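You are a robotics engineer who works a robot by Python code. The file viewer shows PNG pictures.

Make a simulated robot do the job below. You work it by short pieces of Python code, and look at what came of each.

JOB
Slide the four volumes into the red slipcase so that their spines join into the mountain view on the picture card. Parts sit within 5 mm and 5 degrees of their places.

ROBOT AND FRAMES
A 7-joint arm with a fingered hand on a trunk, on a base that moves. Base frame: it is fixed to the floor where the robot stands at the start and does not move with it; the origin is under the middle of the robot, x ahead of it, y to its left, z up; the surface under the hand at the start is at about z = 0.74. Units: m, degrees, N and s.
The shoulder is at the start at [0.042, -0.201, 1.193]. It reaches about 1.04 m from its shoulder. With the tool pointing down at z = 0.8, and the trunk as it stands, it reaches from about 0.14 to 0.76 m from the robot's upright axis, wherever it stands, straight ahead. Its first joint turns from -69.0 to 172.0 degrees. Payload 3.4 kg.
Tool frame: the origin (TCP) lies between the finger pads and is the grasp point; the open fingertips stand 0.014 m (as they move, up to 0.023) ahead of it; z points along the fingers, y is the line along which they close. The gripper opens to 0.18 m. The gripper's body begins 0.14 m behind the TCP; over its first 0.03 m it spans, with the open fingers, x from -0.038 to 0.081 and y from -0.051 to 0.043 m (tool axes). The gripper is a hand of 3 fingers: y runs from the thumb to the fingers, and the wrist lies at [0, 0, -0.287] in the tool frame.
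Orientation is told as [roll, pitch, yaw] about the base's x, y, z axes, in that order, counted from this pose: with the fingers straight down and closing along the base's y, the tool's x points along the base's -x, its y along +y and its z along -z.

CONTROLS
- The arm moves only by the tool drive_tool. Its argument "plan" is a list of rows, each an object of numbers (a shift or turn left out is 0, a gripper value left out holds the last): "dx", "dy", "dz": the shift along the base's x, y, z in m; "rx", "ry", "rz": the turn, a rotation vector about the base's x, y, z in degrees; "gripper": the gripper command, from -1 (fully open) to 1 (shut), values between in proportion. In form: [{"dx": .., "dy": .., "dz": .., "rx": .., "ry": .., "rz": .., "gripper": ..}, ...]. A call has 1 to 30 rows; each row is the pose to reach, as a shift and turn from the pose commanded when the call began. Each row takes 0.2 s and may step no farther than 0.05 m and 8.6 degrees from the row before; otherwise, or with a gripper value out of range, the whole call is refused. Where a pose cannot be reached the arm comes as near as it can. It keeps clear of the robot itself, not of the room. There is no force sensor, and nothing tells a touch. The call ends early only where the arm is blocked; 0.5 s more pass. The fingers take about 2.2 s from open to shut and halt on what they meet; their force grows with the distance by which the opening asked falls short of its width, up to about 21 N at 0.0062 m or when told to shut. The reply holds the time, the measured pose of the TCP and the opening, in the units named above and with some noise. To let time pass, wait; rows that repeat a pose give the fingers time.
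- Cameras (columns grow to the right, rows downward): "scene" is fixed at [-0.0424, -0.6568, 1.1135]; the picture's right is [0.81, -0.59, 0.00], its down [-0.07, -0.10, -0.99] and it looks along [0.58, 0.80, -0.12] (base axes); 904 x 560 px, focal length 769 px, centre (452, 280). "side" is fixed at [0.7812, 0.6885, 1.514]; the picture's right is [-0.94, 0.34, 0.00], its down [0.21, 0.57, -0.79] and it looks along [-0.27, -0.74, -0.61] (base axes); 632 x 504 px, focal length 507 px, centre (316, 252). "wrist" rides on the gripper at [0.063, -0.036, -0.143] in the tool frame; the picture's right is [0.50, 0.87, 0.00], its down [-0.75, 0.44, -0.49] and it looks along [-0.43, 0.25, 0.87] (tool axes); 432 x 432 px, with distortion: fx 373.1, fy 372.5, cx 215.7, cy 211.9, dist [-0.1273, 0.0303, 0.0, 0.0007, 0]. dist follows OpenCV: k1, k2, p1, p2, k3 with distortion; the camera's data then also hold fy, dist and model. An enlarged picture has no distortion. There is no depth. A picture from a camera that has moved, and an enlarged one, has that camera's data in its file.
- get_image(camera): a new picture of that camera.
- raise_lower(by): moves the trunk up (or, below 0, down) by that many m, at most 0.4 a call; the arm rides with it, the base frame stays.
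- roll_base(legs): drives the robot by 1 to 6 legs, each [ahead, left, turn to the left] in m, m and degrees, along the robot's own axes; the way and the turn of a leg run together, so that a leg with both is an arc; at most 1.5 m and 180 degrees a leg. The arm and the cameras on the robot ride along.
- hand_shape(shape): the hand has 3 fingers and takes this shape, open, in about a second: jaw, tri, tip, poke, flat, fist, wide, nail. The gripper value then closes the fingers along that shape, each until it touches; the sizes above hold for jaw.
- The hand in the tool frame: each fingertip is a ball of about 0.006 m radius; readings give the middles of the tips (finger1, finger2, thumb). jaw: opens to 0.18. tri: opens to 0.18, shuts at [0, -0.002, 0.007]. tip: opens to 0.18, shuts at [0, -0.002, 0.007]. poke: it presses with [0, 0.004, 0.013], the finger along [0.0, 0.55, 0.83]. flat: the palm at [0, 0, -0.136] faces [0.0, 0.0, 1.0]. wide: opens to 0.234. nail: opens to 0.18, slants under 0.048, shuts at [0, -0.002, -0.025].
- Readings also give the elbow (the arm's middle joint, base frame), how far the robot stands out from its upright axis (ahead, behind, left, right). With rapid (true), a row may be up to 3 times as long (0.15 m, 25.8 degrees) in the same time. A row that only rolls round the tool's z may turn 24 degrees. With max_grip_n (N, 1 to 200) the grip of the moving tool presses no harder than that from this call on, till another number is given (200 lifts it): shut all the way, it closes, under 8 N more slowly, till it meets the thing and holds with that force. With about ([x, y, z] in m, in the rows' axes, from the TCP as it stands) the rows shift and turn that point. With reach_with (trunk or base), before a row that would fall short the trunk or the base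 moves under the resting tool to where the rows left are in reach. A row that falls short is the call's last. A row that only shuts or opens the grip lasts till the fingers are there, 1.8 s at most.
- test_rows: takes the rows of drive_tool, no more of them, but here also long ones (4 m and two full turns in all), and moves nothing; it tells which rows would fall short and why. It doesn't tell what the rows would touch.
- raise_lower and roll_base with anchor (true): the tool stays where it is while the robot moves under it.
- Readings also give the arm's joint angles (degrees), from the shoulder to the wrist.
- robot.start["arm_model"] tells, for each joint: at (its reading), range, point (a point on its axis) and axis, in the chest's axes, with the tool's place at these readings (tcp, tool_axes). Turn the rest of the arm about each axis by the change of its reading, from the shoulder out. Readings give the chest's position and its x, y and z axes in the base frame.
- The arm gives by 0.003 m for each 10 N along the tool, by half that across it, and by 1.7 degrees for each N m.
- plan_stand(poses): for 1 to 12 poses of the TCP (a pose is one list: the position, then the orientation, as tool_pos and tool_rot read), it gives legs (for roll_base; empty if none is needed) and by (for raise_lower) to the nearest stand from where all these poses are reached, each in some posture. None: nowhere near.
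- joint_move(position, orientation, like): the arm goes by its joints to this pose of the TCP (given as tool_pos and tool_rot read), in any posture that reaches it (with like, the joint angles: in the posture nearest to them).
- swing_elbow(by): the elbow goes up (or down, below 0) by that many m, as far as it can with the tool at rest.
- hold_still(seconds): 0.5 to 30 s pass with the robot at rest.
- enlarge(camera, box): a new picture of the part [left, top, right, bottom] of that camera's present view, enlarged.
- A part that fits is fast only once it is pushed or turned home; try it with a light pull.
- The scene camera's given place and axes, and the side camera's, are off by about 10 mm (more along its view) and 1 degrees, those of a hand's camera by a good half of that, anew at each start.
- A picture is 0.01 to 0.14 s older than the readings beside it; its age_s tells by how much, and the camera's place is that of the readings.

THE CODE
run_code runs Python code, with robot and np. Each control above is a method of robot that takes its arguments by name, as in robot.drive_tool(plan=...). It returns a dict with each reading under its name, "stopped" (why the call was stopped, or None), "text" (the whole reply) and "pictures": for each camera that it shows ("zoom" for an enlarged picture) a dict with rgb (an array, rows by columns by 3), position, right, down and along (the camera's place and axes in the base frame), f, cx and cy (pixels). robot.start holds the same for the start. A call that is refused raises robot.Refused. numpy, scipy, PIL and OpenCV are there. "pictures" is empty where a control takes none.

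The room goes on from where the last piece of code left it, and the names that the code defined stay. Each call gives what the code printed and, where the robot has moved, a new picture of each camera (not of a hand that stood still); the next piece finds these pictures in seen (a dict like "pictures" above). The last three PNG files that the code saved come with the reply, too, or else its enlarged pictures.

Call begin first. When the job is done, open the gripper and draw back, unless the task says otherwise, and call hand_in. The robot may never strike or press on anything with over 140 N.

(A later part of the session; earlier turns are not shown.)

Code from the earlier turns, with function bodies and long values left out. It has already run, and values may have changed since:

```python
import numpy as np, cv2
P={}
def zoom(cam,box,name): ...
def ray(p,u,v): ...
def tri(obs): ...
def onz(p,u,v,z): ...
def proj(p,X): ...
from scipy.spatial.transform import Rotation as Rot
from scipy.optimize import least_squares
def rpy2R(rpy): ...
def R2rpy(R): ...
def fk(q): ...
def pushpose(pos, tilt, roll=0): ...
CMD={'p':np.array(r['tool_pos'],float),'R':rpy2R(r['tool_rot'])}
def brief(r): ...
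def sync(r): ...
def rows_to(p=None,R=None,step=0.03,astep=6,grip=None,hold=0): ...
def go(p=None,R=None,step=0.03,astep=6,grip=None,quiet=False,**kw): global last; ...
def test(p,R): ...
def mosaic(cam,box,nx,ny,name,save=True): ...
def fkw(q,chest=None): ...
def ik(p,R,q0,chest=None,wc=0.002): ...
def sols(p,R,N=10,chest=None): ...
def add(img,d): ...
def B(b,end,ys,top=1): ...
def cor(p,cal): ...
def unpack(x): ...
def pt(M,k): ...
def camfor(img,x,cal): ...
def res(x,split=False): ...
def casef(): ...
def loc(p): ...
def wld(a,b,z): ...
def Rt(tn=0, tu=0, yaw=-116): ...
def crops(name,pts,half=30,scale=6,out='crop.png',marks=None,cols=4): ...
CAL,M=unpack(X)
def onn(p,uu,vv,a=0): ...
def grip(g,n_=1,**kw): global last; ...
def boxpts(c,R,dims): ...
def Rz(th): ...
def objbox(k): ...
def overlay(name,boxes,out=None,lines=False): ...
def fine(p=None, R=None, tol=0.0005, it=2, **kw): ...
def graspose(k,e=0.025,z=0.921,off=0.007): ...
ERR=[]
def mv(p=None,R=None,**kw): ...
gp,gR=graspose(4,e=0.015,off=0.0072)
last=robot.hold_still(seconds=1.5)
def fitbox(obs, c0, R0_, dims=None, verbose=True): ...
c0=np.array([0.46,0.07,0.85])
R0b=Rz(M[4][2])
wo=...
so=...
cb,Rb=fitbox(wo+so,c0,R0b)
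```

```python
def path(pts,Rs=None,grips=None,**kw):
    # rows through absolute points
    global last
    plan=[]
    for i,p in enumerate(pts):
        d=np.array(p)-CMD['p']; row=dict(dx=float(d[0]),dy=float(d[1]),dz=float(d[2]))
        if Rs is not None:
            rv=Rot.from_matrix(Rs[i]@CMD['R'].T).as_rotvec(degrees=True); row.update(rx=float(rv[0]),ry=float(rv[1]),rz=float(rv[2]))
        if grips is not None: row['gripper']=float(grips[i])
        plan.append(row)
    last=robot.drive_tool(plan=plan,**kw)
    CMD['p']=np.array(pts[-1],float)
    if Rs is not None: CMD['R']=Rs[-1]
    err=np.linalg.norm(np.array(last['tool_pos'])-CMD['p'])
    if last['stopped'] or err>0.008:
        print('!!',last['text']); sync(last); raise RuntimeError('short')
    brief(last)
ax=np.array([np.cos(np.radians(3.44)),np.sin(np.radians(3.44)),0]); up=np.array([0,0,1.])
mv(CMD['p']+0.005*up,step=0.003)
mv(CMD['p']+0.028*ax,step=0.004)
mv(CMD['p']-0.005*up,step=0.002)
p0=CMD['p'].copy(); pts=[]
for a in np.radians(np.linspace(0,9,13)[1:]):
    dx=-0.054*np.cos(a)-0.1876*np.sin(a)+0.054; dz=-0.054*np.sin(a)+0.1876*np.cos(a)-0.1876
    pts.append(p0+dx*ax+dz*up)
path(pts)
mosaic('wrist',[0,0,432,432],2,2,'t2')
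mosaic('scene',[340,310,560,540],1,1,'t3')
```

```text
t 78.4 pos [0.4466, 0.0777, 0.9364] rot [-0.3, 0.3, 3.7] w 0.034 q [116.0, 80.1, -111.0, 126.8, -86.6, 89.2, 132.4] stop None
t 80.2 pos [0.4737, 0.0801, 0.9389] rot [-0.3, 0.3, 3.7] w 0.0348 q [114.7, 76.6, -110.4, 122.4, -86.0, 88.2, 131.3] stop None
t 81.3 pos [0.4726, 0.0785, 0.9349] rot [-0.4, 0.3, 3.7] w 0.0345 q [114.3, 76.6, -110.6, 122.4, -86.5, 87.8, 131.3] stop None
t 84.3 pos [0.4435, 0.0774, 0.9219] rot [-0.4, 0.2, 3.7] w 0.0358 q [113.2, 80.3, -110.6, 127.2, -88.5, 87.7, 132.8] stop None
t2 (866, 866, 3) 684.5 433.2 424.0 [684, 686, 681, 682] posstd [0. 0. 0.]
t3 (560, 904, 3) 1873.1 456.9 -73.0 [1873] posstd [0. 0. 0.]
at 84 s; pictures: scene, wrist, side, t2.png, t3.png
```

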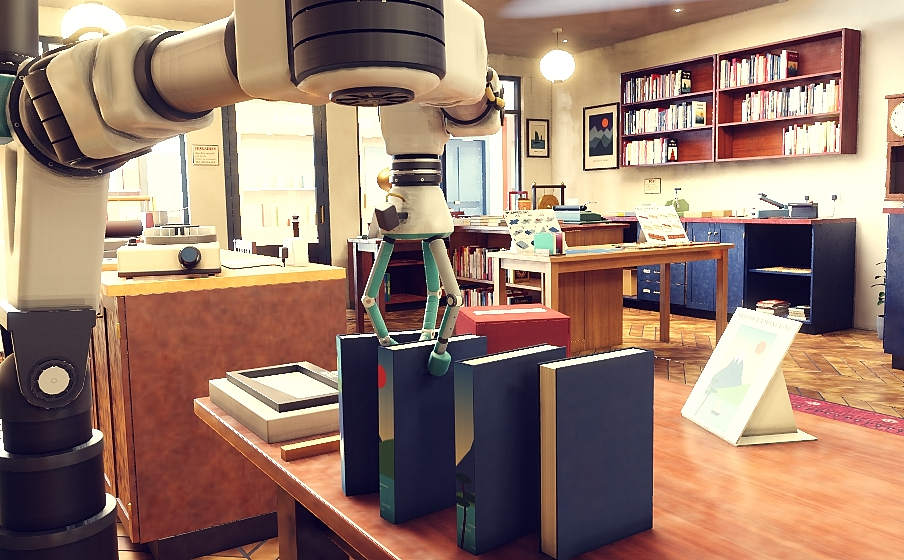

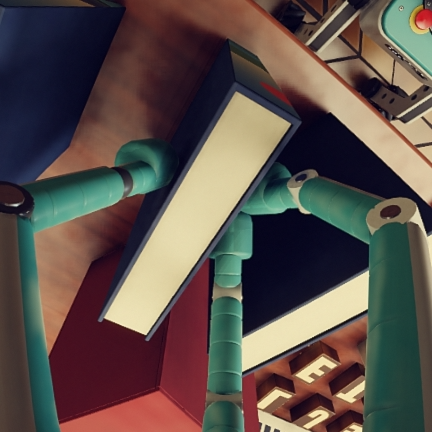

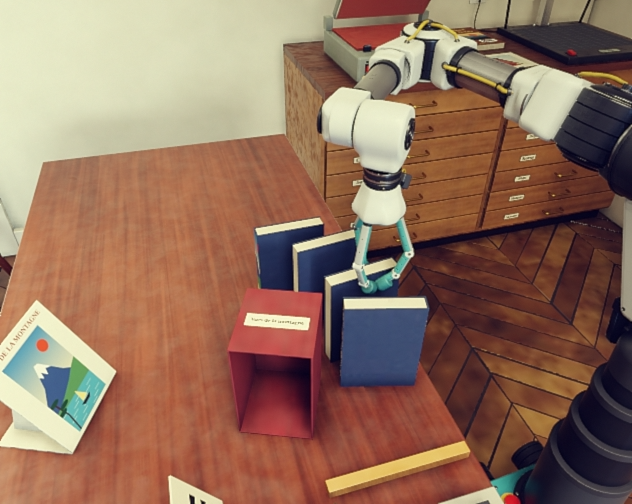

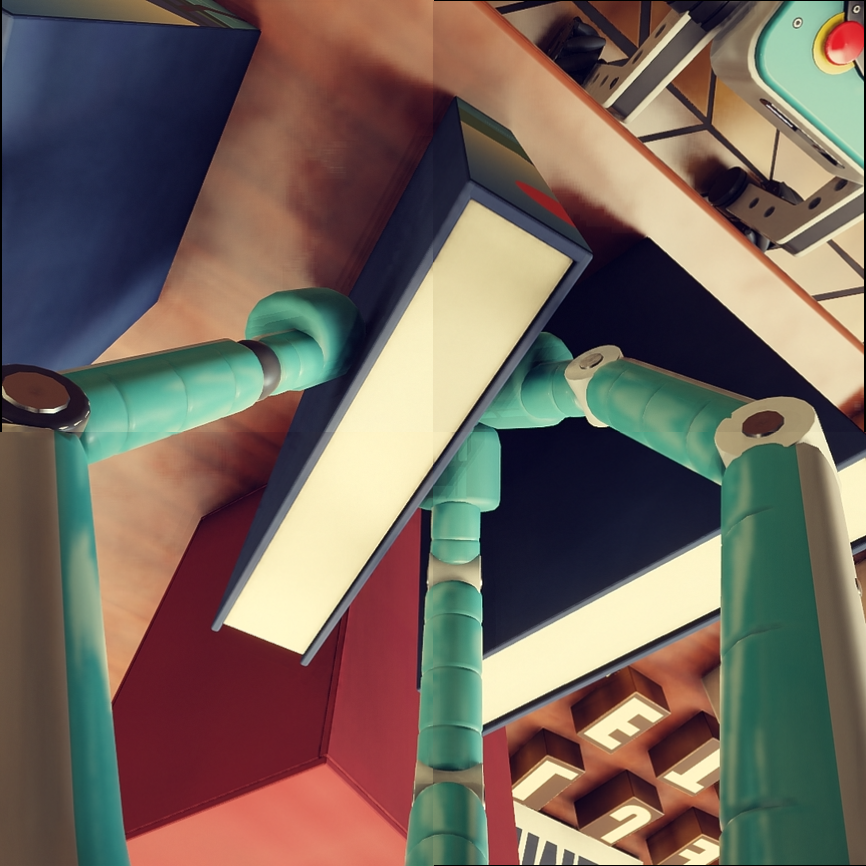

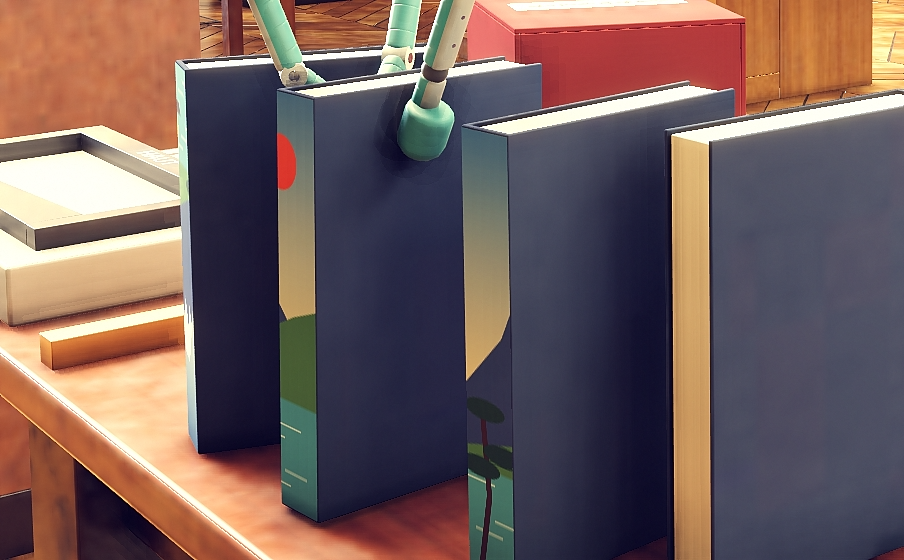

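```python
for g in [0.55,0.48,0.4,0.3]:
    grip(g,2)
mv(CMD['p']+[0,0,0.07],step=0.015)
print(test(CMD['p'],[0,0,140]))
mv([0.43,0.07,1.0],[0,0,95],astep=8)
mv([0.42,0.07,1.0],[0,0,185],astep=8)
mv([0.41,0.068,0.985],[0,0,273.4],astep=8)
mosaic('wrist',[0,0,432,432],2,2,'t2'); overlay('t2',[objbox(k) for k in ['c',1,2,3,4]])
```

```text
g 0.55 w 0.0393 [[0.0078, 0.014, 0.0029], [-0.0063, 0.013, 0.0025], [0.0002, -0.0281, 0.0073]] None
g 0.48 w 0.0409 [[0.0111, 0.014, 0.0033], [-0.01, 0.0152, 0.003], [-0.0001, -0.0275, 0.0066]] None
g 0.4 w 0.0547 [[0.0289, 0.0164, 0.0073], [-0.0279, 0.0175, 0.0074], [0.0005, -0.0332, 0.0074]] None
g 0.3 w 0.0634 [[0.0321, 0.0191, 0.0076], [-0.032, 0.0197, 0.0066], [-0.0001, -0.0377, 0.0074]] None
t 89.8 pos [0.4444, 0.0785, 0.9913] rot [-0.4, 0.2, 3.7] w 0.0634 q [122.4, 79.2, -108.7, 125.9, -80.4, 95.3, 132.7] stop None
every row is in reach
fingertips at the last pose, as now bent (base frame): [[0.457, 0.042, 0.985], [0.408, 0.083, 0.984], [0.469, 0.107, 0.985]]
t 92.8 pos [0.4292, 0.0694, 0.9982] rot [-0.3, 0.2, 95.2] w 0.0634 q [117.7, 83.0, -102.0, 128.0, -80.8, 97.8, 40.3] stop None
t 95.6 pos [0.4201, 0.07, 1.0004] rot [-0.4, 0.0, -174.8] w 0.0634 q [111.5, 84.2, -95.1, 129.2, -80.4, 98.8, -49.4] stop None
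t 98.6 pos [0.4099, 0.0678, 0.9841] rot [-0.4, 0.2, -86.5] w 0.0634 q [104.5, 85.9, -90.0, 130.9, -82.1, 98.1, -137.7] stop None
t2 (866, 866, 3) 684.5 433.2 424.0 [684, 686, 681, 682] posstd [0. 0. 0.]
at 99 s; pictures: scene, wrist, side, t2.png
```

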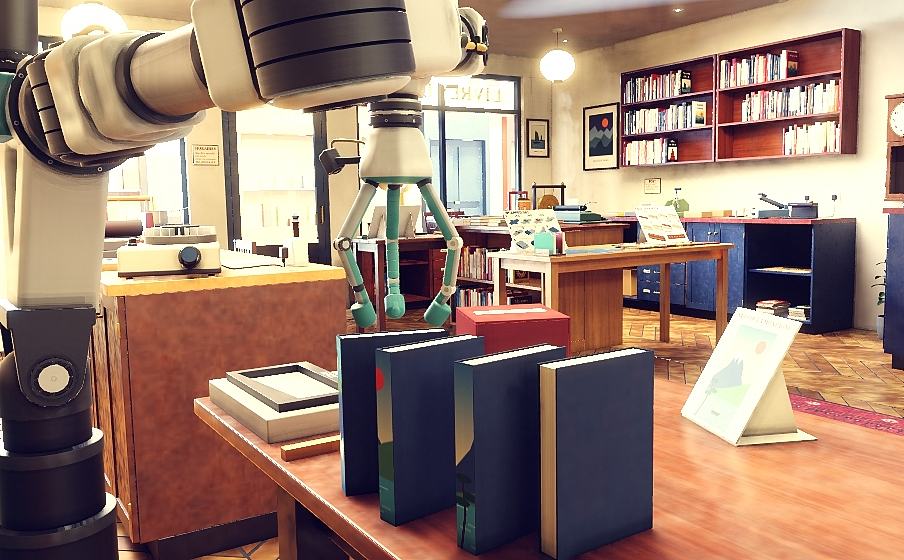

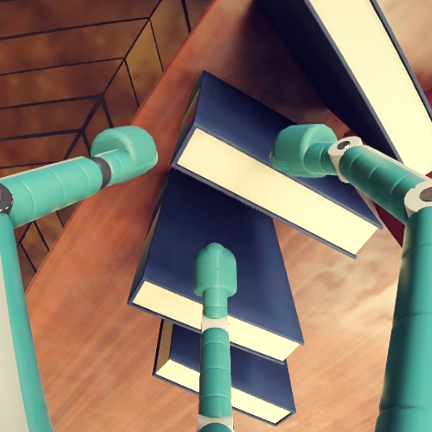

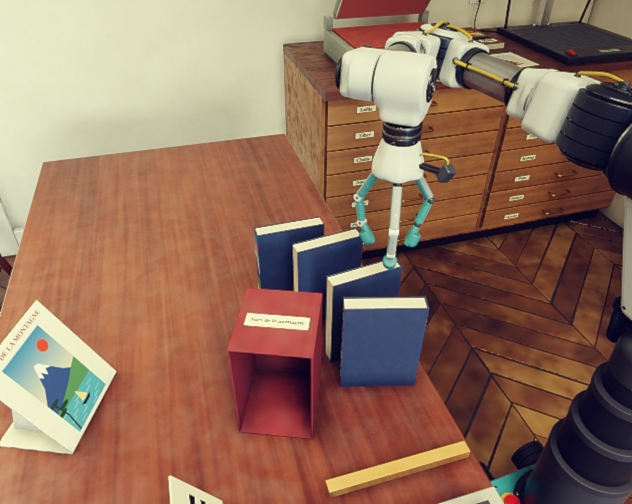

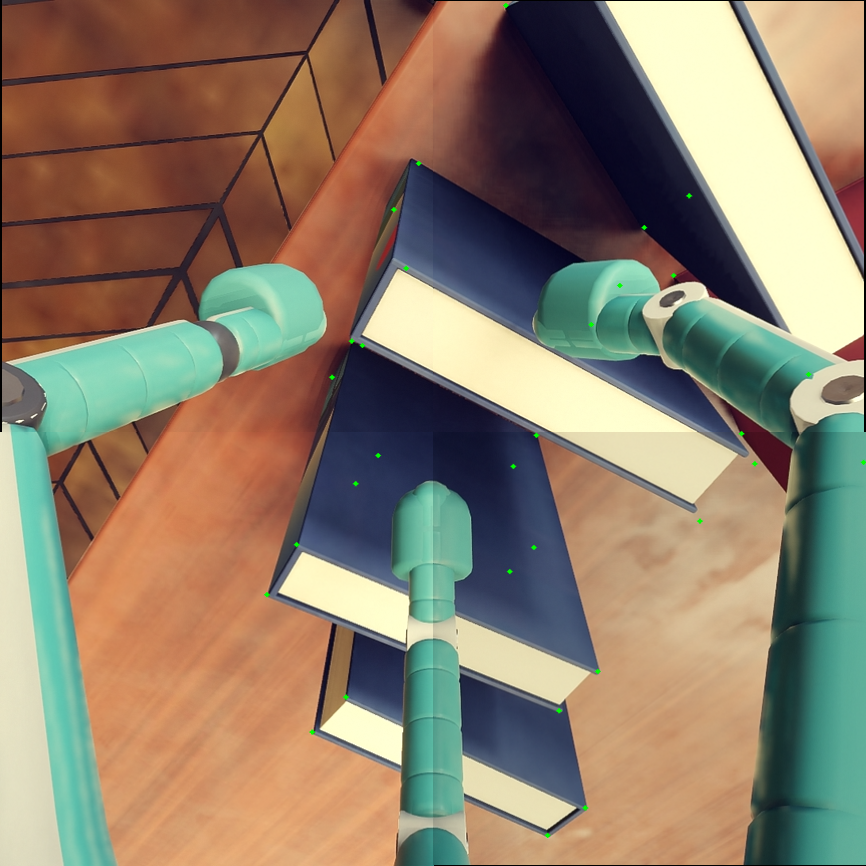

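```python
def top4(name,sp1,sp2,f1,f2,z=None):
    cc=cor(P[name],CAL); z=M['z']+M['bd'][2] if z is None else z
    pp=np.array([onz(cc,*uv,z) for uv in [sp1,sp2,f1,f2]]); ctr=pp.mean(0); d=pp[:2].mean(0)-pp[2:].mean(0); th=np.arctan2(d[1],d[0])
    print(ctr,np.degrees(th)%360,np.linalg.norm(d),np.linalg.norm(pp[0]-pp[1]),np.linalg.norm(pp[2]-pp[3])); return np.array([ctr[0],ctr[1],th])
M[4]=top4('t2',(391,259),(349,339),(748,455),(695,512))
def spinepose(k,z=0.921,ins=0.017):
    x,y,th=M[k]; e=M['bd'][0]/2-ins
    return np.array([x+e*np.cos(th),y+e*np.sin(th),z]),rpy2R([0,0,np.degrees(th)+90])
gp,gR=spinepose(4); print(gp,R2rpy(gR))
mv(gp+[0,0,0.045],gR); mv(gp,gR,step=0.012)
mosaic('wrist',[0,0,432,432],2,2,'t1')
for g in [0.45,0.53,0.59,0.63,0.67,0.72]:
    grip(g,3)
mosaic('wrist',[0,0,432,432],2,2,'t2')
```

```text
[0.4571 0.0718 0.9389] 184.22190980910156 0.13956194924888696 0.029139135417067603 0.028063334079037713
[0.4047 0.0679 0.921 ] [  0.       0.     -85.7781]
t 99.3 pos [0.4042, 0.0675, 0.966] rot [-0.3, 0.1, -85.5] w 0.0634 q [102.5, 87.0, -91.1, 132.2, -84.2, 96.0, -138.8] stop None
t 100.5 pos [0.4046, 0.0674, 0.9214] rot [-0.3, 0.1, -85.6] w 0.0634 q [97.4, 87.5, -93.9, 132.7, -89.8, 90.3, -139.0] stop None
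t1 (866, 866, 3) 684.5 433.2 424.0 [684, 686, 681, 682] posstd [0. 0. 0.]
g 0.45 w 0.0494 [[0.0278, 0.0166, 0.0071], [-0.0261, 0.0156, 0.0071], [-0.0002, -0.0309, 0.007]] None
g 0.53 w 0.0403 [[0.0238, 0.0139, 0.0083], [-0.0224, 0.0137, 0.0085], [-0.0008, -0.0274, 0.0068]] None
g 0.59 w 0.0375 [[0.0219, 0.0141, 0.008], [-0.0201, 0.0119, 0.0064], [0.0005, -0.0248, 0.0064]] None
g 0.63 w 0.0342 [[0.0212, 0.0119, 0.0082], [-0.0198, 0.0104, 0.0072], [-0.0006, -0.0232, 0.0064]] None
g 0.67 w 0.0328 [[0.0188, 0.0102, 0.0069], [-0.0193, 0.0106, 0.0068], [0.0001, -0.0206, 0.006]] None
g 0.72 w 0.0327 [[0.0188, 0.0102, 0.0069], [-0.0184, 0.01, 0.0066], [0.0002, -0.0198, 0.0059]] None
t2 (866, 866, 3) 684.5 433.2 424.0 [684, 686, 681, 682] posstd [0. 0. 0.]
at 107 s; pictures: scene, wrist, side, t1.png, t2.png
```

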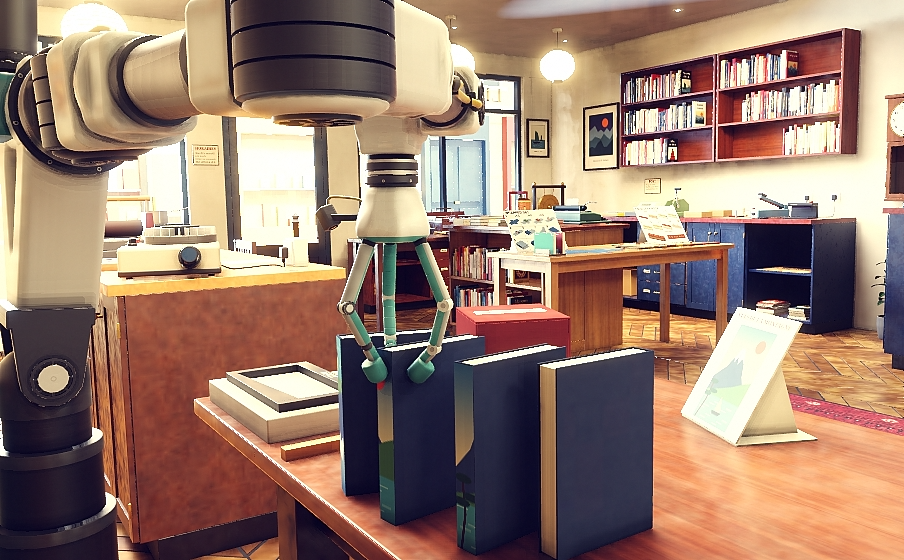

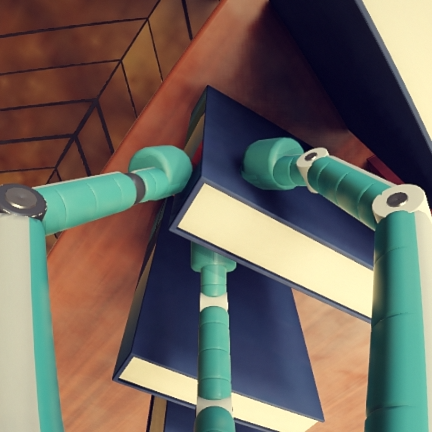

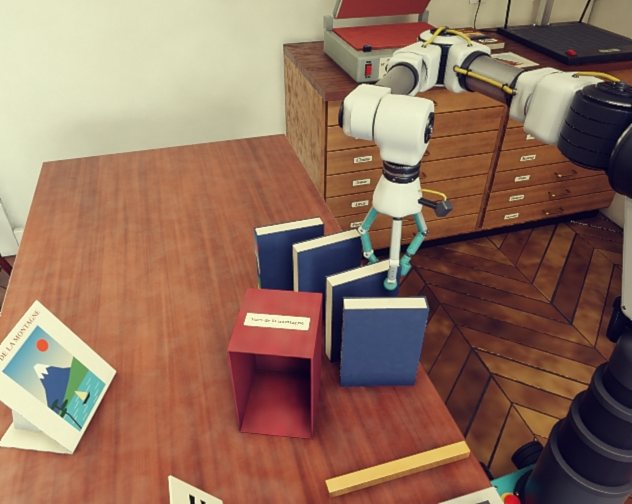

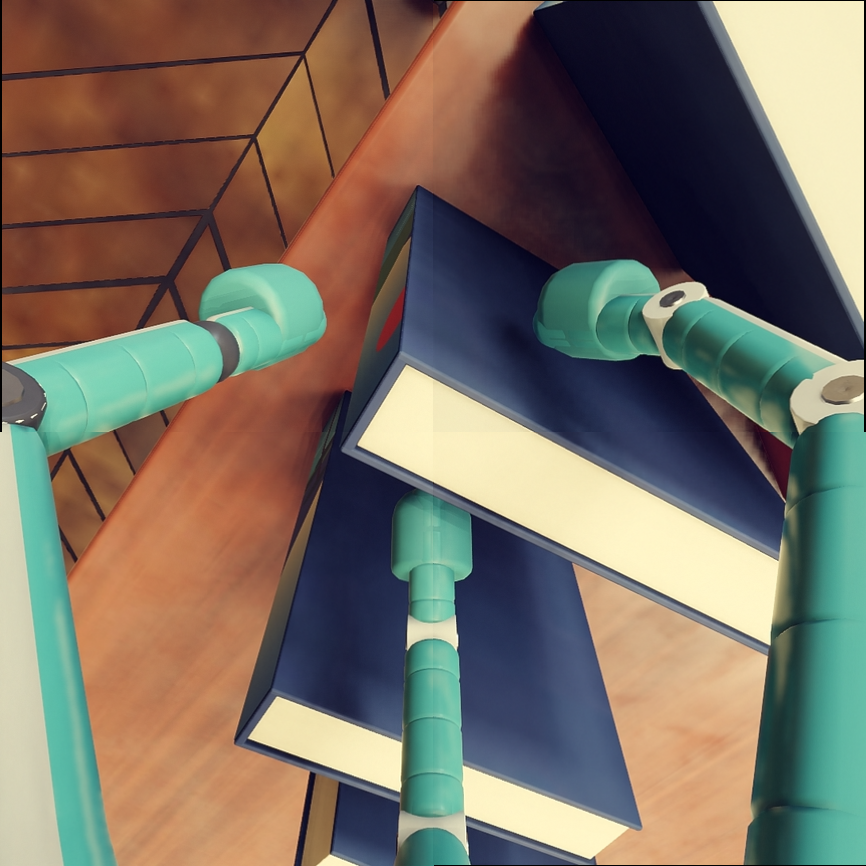

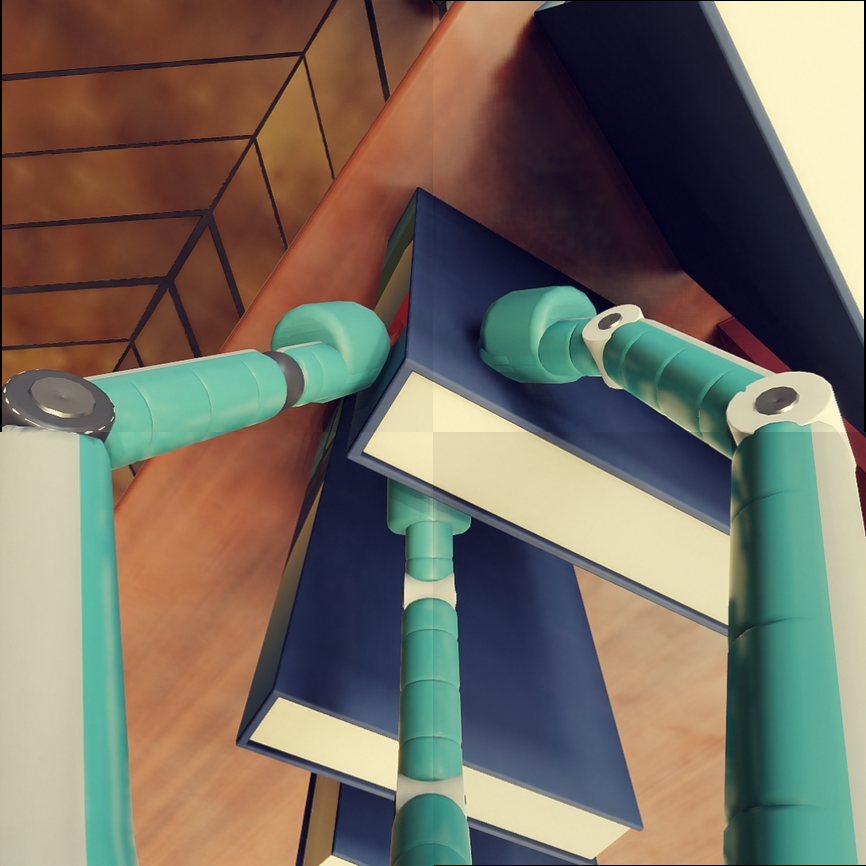

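```python
grip(1,2)
mosaic('scene',[340,310,560,540],1,1,'t1')
mv(CMD['p']+[0,0,0.010],step=0.003)
print(last['fingertips'])
mosaic('scene',[340,310,560,540],1,1,'t3')
last=robot.hold_still(seconds=4); print(last['fingertips'],last['gripper_width'])
mosaic('scene',[340,310,560,540],1,1,'t4')
mosaic('wrist',[0,0,432,432],2,2,'t2')
```

```text
g 1 w 0.0327 [[0.0188, 0.0102, 0.0069], [-0.0184, 0.01, 0.0066], [0.0002, -0.0198, 0.0059]] None
t1 (560, 904, 3) 1873.1 456.9 -73.0 [1873] posstd [0. 0. 0.]
t 108.5 pos [0.4039, 0.0675, 0.9287] rot [-0.4, 0.1, -85.6] w 0.0321 q [97.9, 87.3, -93.0, 132.8, -88.7, 91.3, -138.8] stop None
[[0.018, 0.0106, 0.0069], [-0.0184, 0.0111, 0.0067], [0.0004, -0.0169, 0.0051]]
t3 (560, 904, 3) 1873.1 456.9 -73.0 [1873] posstd [0. 0. 0.]
[[0.0178, 0.0125, 0.0066], [-0.0184, 0.0111, 0.0067], [0.0004, -0.0169, 0.0051]] 0.0313
t4 (560, 904, 3) 1873.1 456.9 -73.0 [1873] posstd [0. 0. 0.]
t2 (866, 866, 3) 684.5 433.2 424.0 [684, 686, 681, 682] posstd [0. 0. 0.]
at 112 s; pictures: scene, wrist, side, t3.png, t4.png, t2.png
```

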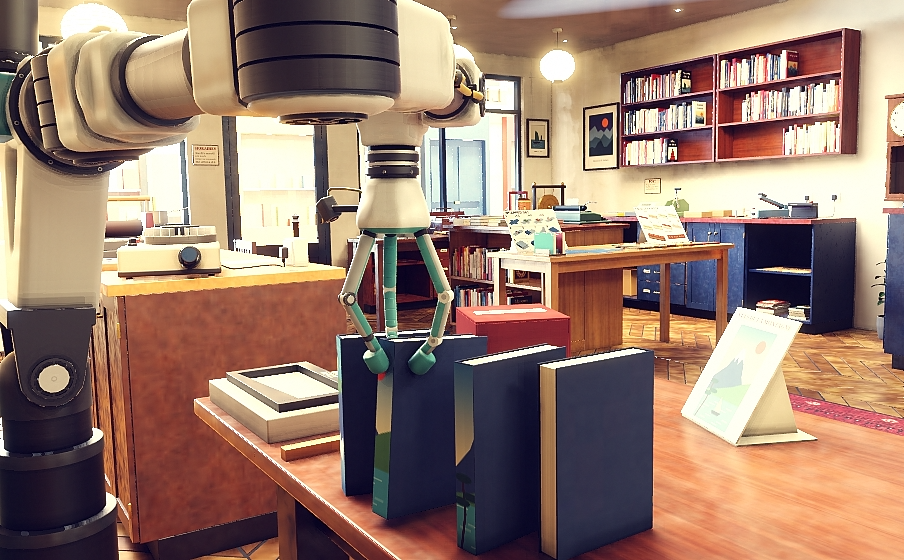

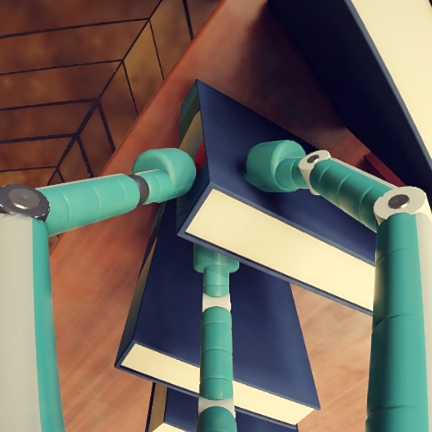

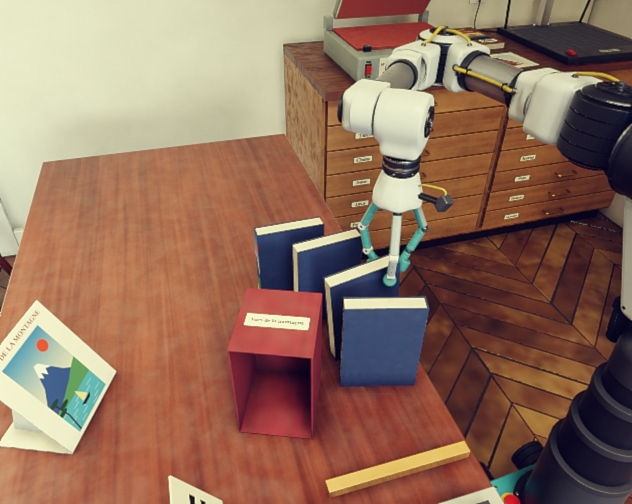

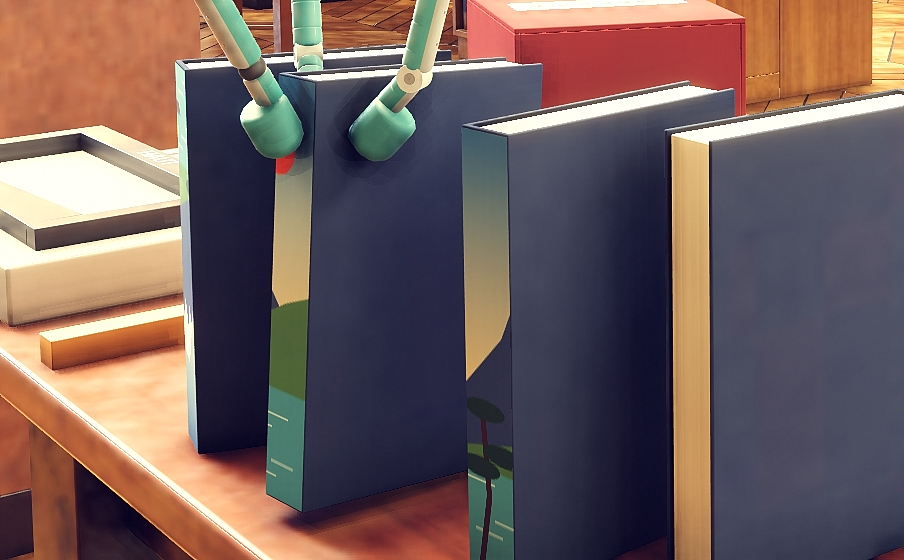

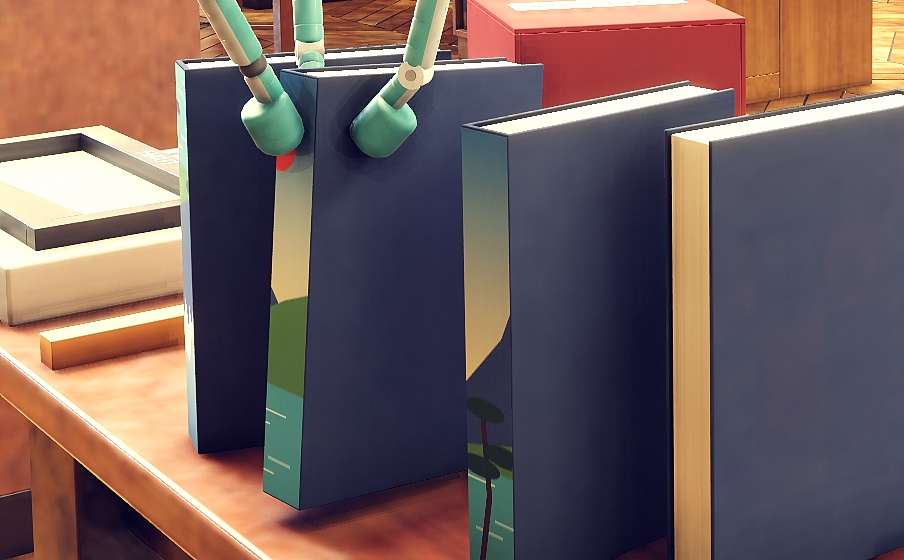

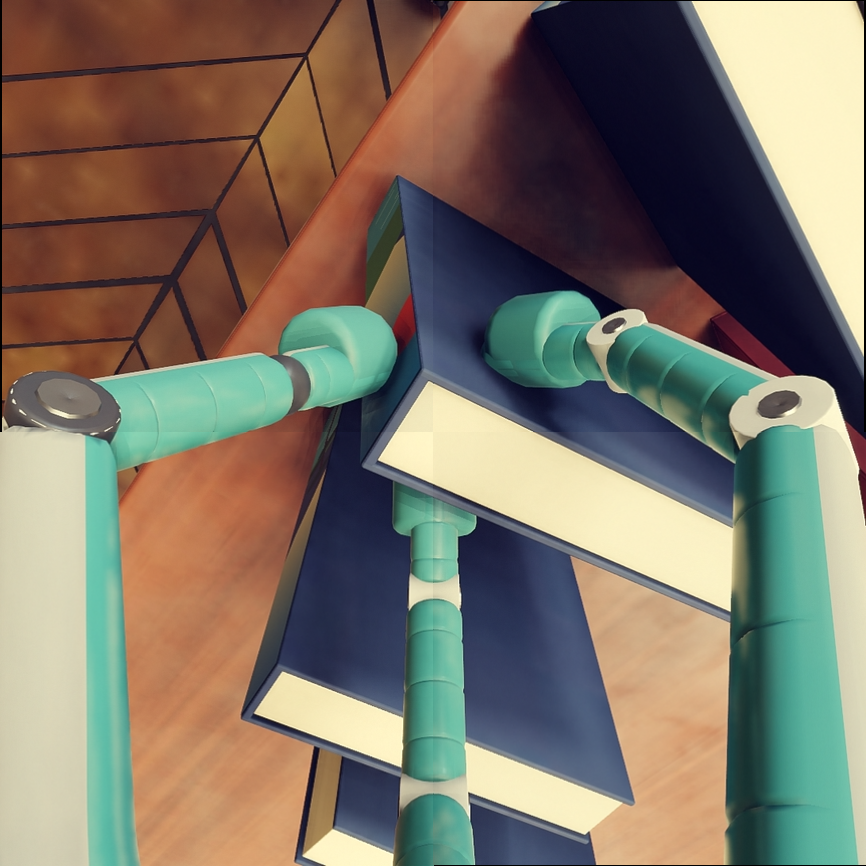

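```python
mv(CMD['p']+[0.004,0,0.006],step=0.003); print(last['fingertips'])
mosaic('scene',[340,310,560,540],1,1,'t3')
mv(CMD['p']+[0.004,0,0.006],step=0.003); print(last['fingertips'])
mosaic('scene',[340,310,560,540],1,1,'t4')
last=robot.hold_still(seconds=4); print(last['fingertips'],last['gripper_width'])
mosaic('scene',[340,310,560,540],1,1,'t5')
```

```text
t 113.4 pos [0.4077, 0.0673, 0.9355] rot [-0.7, 0.3, -85.6] w 0.0309 q [98.3, 86.7, -92.2, 131.8, -87.7, 92.4, -139.1] stop None
[[0.0178, 0.0125, 0.0066], [-0.0181, 0.0114, 0.0077], [0.0004, -0.0169, 0.0051]]
t3 (560, 904, 3) 1873.1 456.9 -73.0 [1873] posstd [0. 0. 0.]
t 114.6 pos [0.4122, 0.0675, 0.9424] rot [-0.5, 0.3, -85.6] w 0.0307 q [98.8, 86.3, -91.6, 131.3, -86.9, 93.0, -139.2] stop None
[[0.0178, 0.0125, 0.0066], [-0.0181, 0.0114, 0.0077], [-0.0003, -0.0161, 0.0056]]
t4 (560, 904, 3) 1873.1 456.9 -73.0 [1873] posstd [0. 0. 0.]
[[0.0178, 0.0125, 0.0066], [-0.0181, 0.0114, 0.0077], [0.0005, -0.016, 0.0065]] 0.0295
t5 (560, 904, 3) 1873.1 456.9 -73.0 [1873] posstd [0. 0. 0.]
at 119 s; pictures: scene, wrist, side, t3.png, t4.png, t5.png
```

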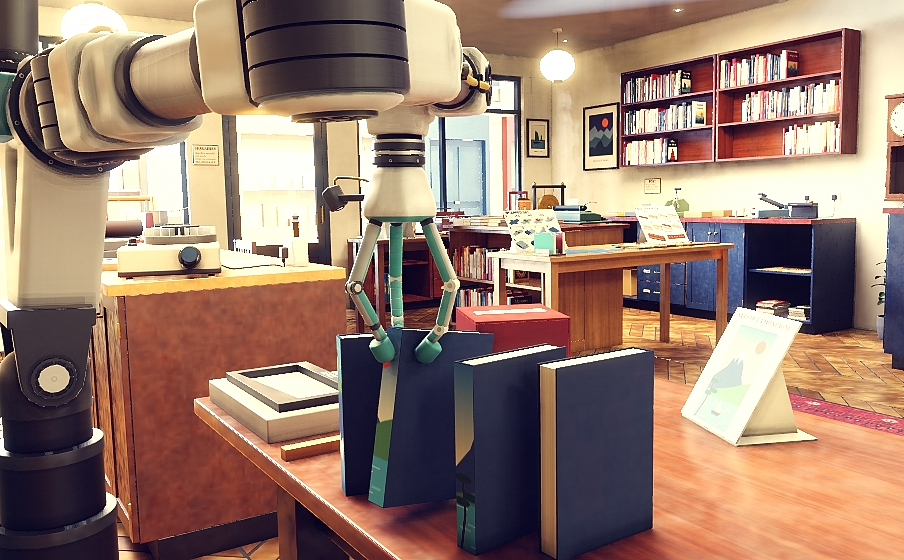

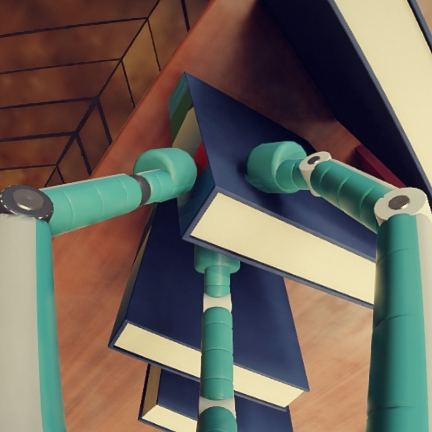

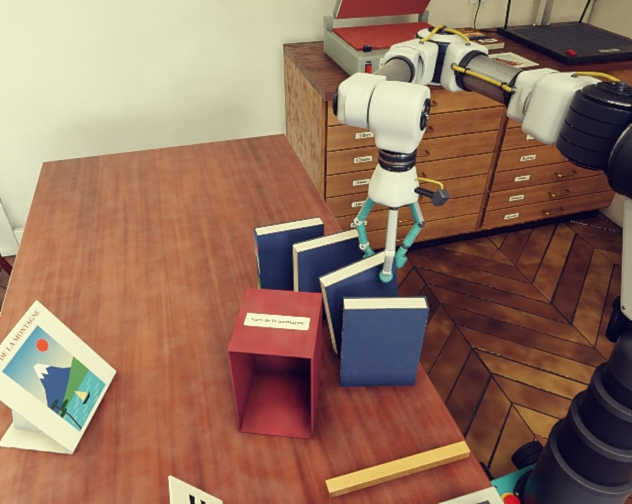

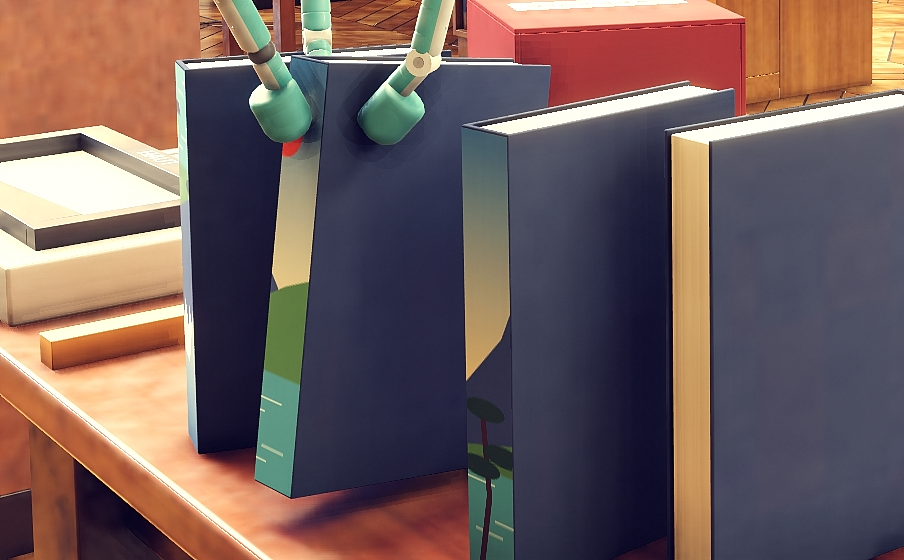

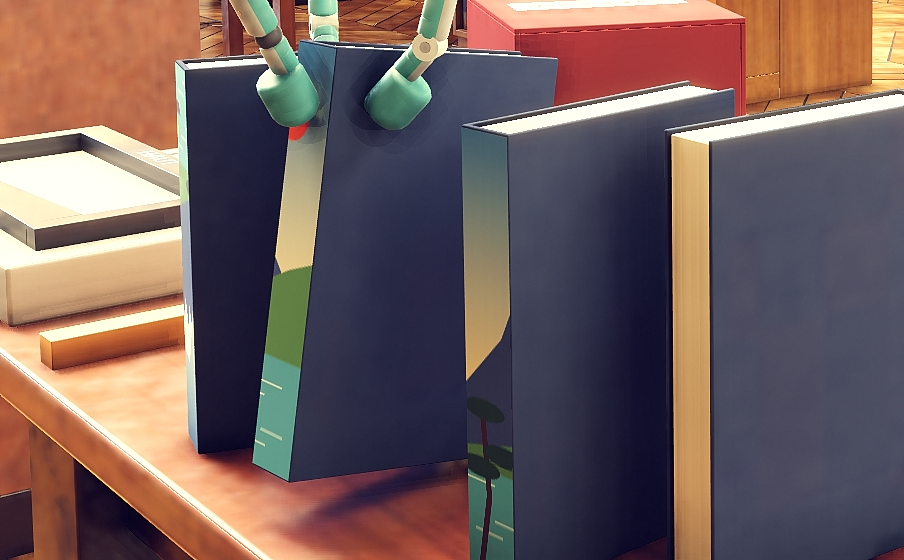

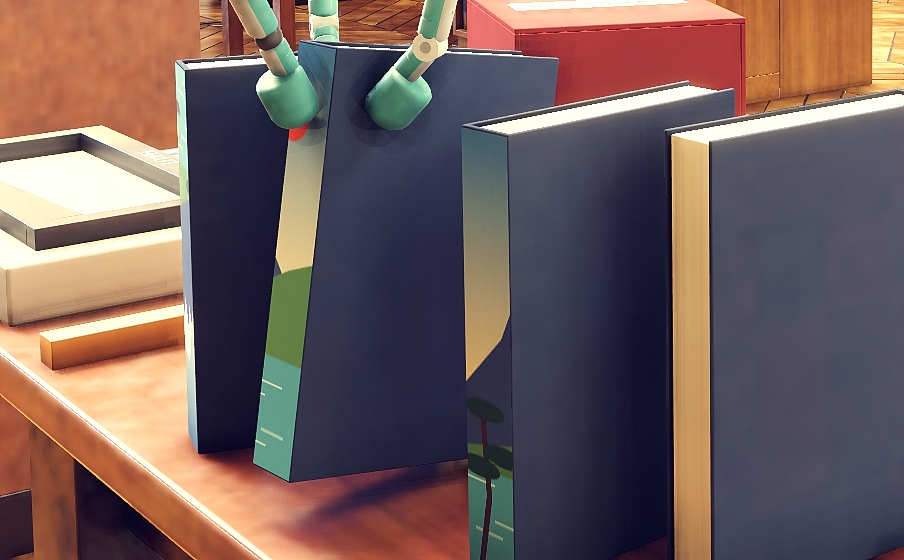

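```python
so=[('t5',(1,1,1),(335,43)),('t5',(1,-1,1),(300,40)),('t5',(1,1,-1),(290,482)),('t5',(1,-1,-1),(253,463)),('t5',(-1,1,1),(559,58))]
cb,Rb=fitbox(so,c0,R0b); print(boxpts(cb,Rb,M['bd'])[:,2])
def tiltR(R,deg):  # raise the fore-edge (tool +y) by deg
    return Rot.from_rotvec(-R[:,0]*np.radians(deg)).as_matrix()@R
print(tiltR(gR,9)[:,1])
mv(CMD['p'],tiltR(gR,9),astep=1.0); print(last['fingertips'])
mosaic('scene',[340,290,560,540],1,1,'t4')
last=robot.hold_still(seconds=5); print(last['fingertips'],last['gripper_width'])
mosaic('scene',[340,290,560,540],1,1,'t5')
mosaic('wrist',[0,0,432,432],2,2,'t2')
```

```text
centre [0.4547 0.0687 0.8545] yaw,pitch,roll [-176.6949   -9.9314    0.7652] res [ 0.6  1.1 -0.7 -2.2 -0.7 -0.7  1.   0.8 -0.   0.1]
[0.9644 0.7689 0.964  0.7685 0.9404 0.7449 0.9401 0.7445]
[0.985  0.0727 0.1564]
t 120.6 pos [0.4117, 0.0674, 0.9422] rot [8.5, 0.1, -85.5] w 0.0295 q [98.9, 92.7, -90.3, 138.0, -92.0, 87.5, -139.0] stop None
[[0.0178, 0.0125, 0.0066], [-0.0181, 0.0114, 0.0077], [0.0008, -0.0164, 0.0054]]
t4 (560, 904, 3) 1723.2 456.5 -22.4 [1723] posstd [0. 0. 0.]
[[0.0178, 0.0125, 0.0066], [-0.0181, 0.0114, 0.0077], [0.0008, -0.0164, 0.0054]] 0.0295
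t5 (560, 904, 3) 1723.2 456.5 -22.4 [1723] posstd [0. 0. 0.]
t2 (866, 866, 3) 684.5 433.2 424.0 [684, 686, 681, 682] posstd [0. 0. 0.]
at 126 s; pictures: scene, wrist, side, t4.png, t5.png, t2.png
```

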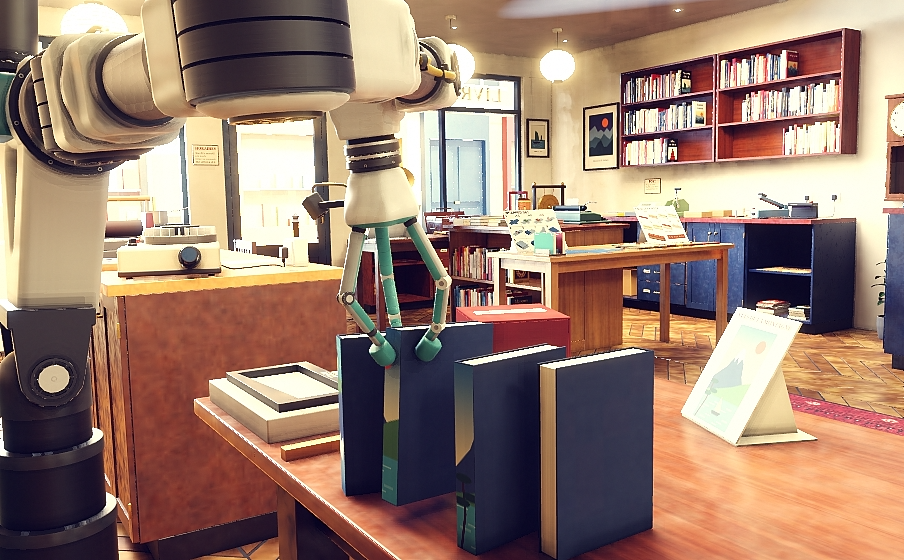

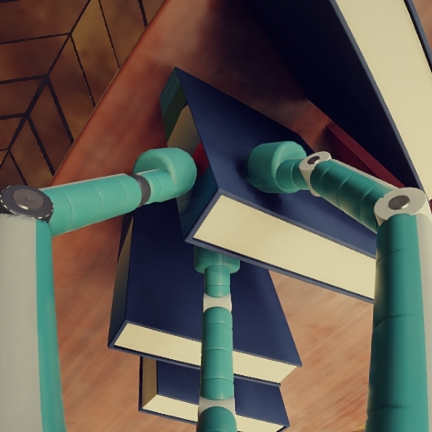

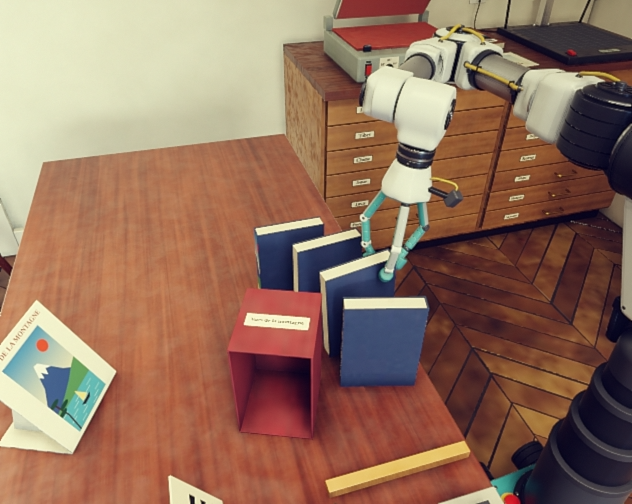

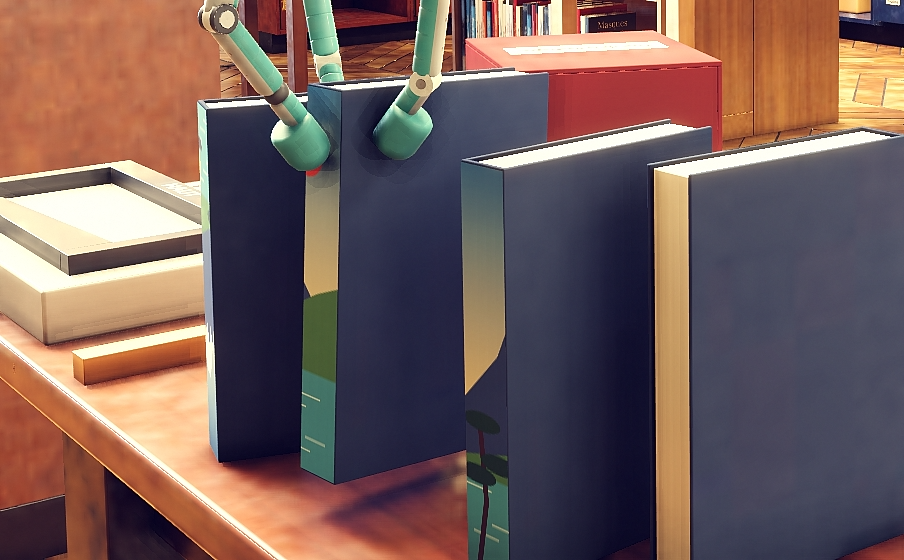

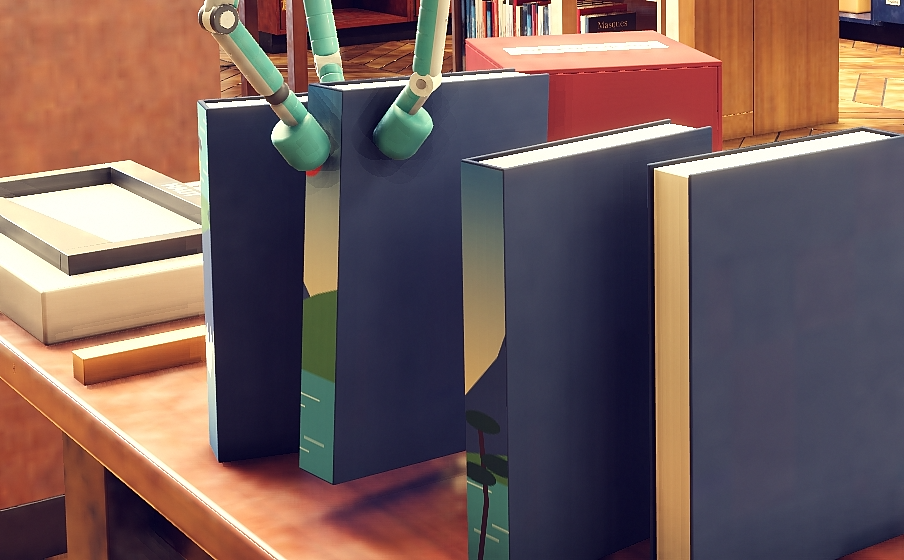

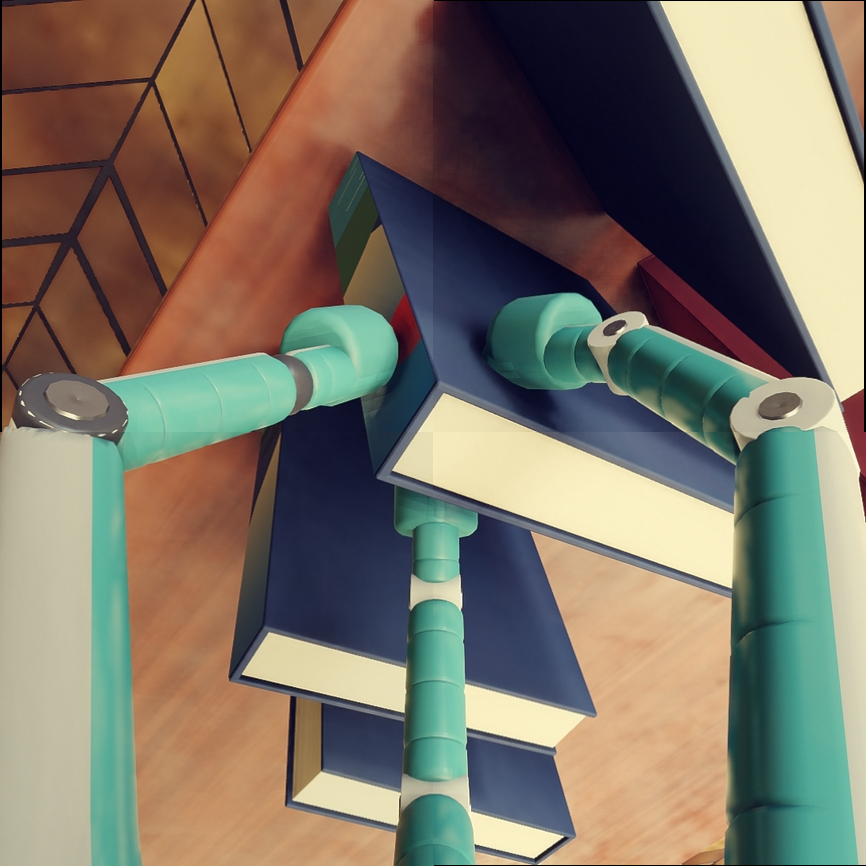

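```python
so=[('t5',(1,1,1),(343,88)),('t5',(1,-1,1),(308,84)),('t5',(1,1,-1),(333,485)),('t5',(1,-1,-1),(299,467)),('t5',(-1,1,1),(549,74))]
wo=[('t2',(1,-1,1),(438,380)),('t2',(1,1,1),(375,478)),('t2',(1,-1,-1),(358,151)),('t2',(1,1,-1),(329,203))]
cb,Rb=fitbox(so+wo,c0,R0b)
H={'c':CMD['R'].T@(cb-CMD['p']),'R':CMD['R'].T@Rb}
def toolfor(cw,Rw):
    R=Rw@H['R'].T; return cw-R@H['c'],R
def bookR(yaw_off=0,pitch=0,roll=0): return Rot.from_euler('ZYX',[np.degrees(M['c'][2])+yaw_off,pitch,roll],degrees=True).as_matrix()
def bookat(lead_n,uu,bot,yaw_off=0,pitch=0,roll=0):
    # centre of the leading bottom edge at (lead_n,uu,bot)
    R=bookR(yaw_off,pitch,roll); return wld(lead_n,uu,bot)+R@np.array([M['bd'][0]/2,0,M['bd'][2]/2]),R
tp,tR=toolfor(*bookat(0.025,0.0,0.975,pitch=-2)); print(tp,R2rpy(tR))
def multi(poses):
    plan=[]
    for p,R in poses:
        d,rv,_=rows_to(p,R); plan.append(dict(dx=d[0],dy=d[1],dz=d[2],rx=rv[0],ry=rv[1],rz=rv[2]))
    return robot.test_rows(plan=plan)['text']
p1=CMD['p']+[0.0,0,0.215]
print(multi([(p1,CMD['R']),(tp,tR),toolfor(*bookat(0.02,0.015,0.745)),toolfor(*bookat(0.005,0.046,0.745))]))
```

```text
centre [0.4641 0.071  0.8589] yaw,pitch,roll [-176.4703   -3.4517   -0.3022] res [-1.8  2.7 -0.3 -0.4 -1.5 -0.6 -0.2  0.7 -0.2  0.2  0.   3.6  0.3 -0.7
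  0.1  0.1  0.4  4.3]
[0.7346 0.3388 1.1594] [ 10.4479  -0.3195 154.7614]
every row is in reach
fingertips at the last pose, as now bent (base frame): [[0.779, 0.287, 0.92], [0.747, 0.302, 0.92], [0.775, 0.32, 0.915]]
at 126 s; pictures: scene, wrist, side
```

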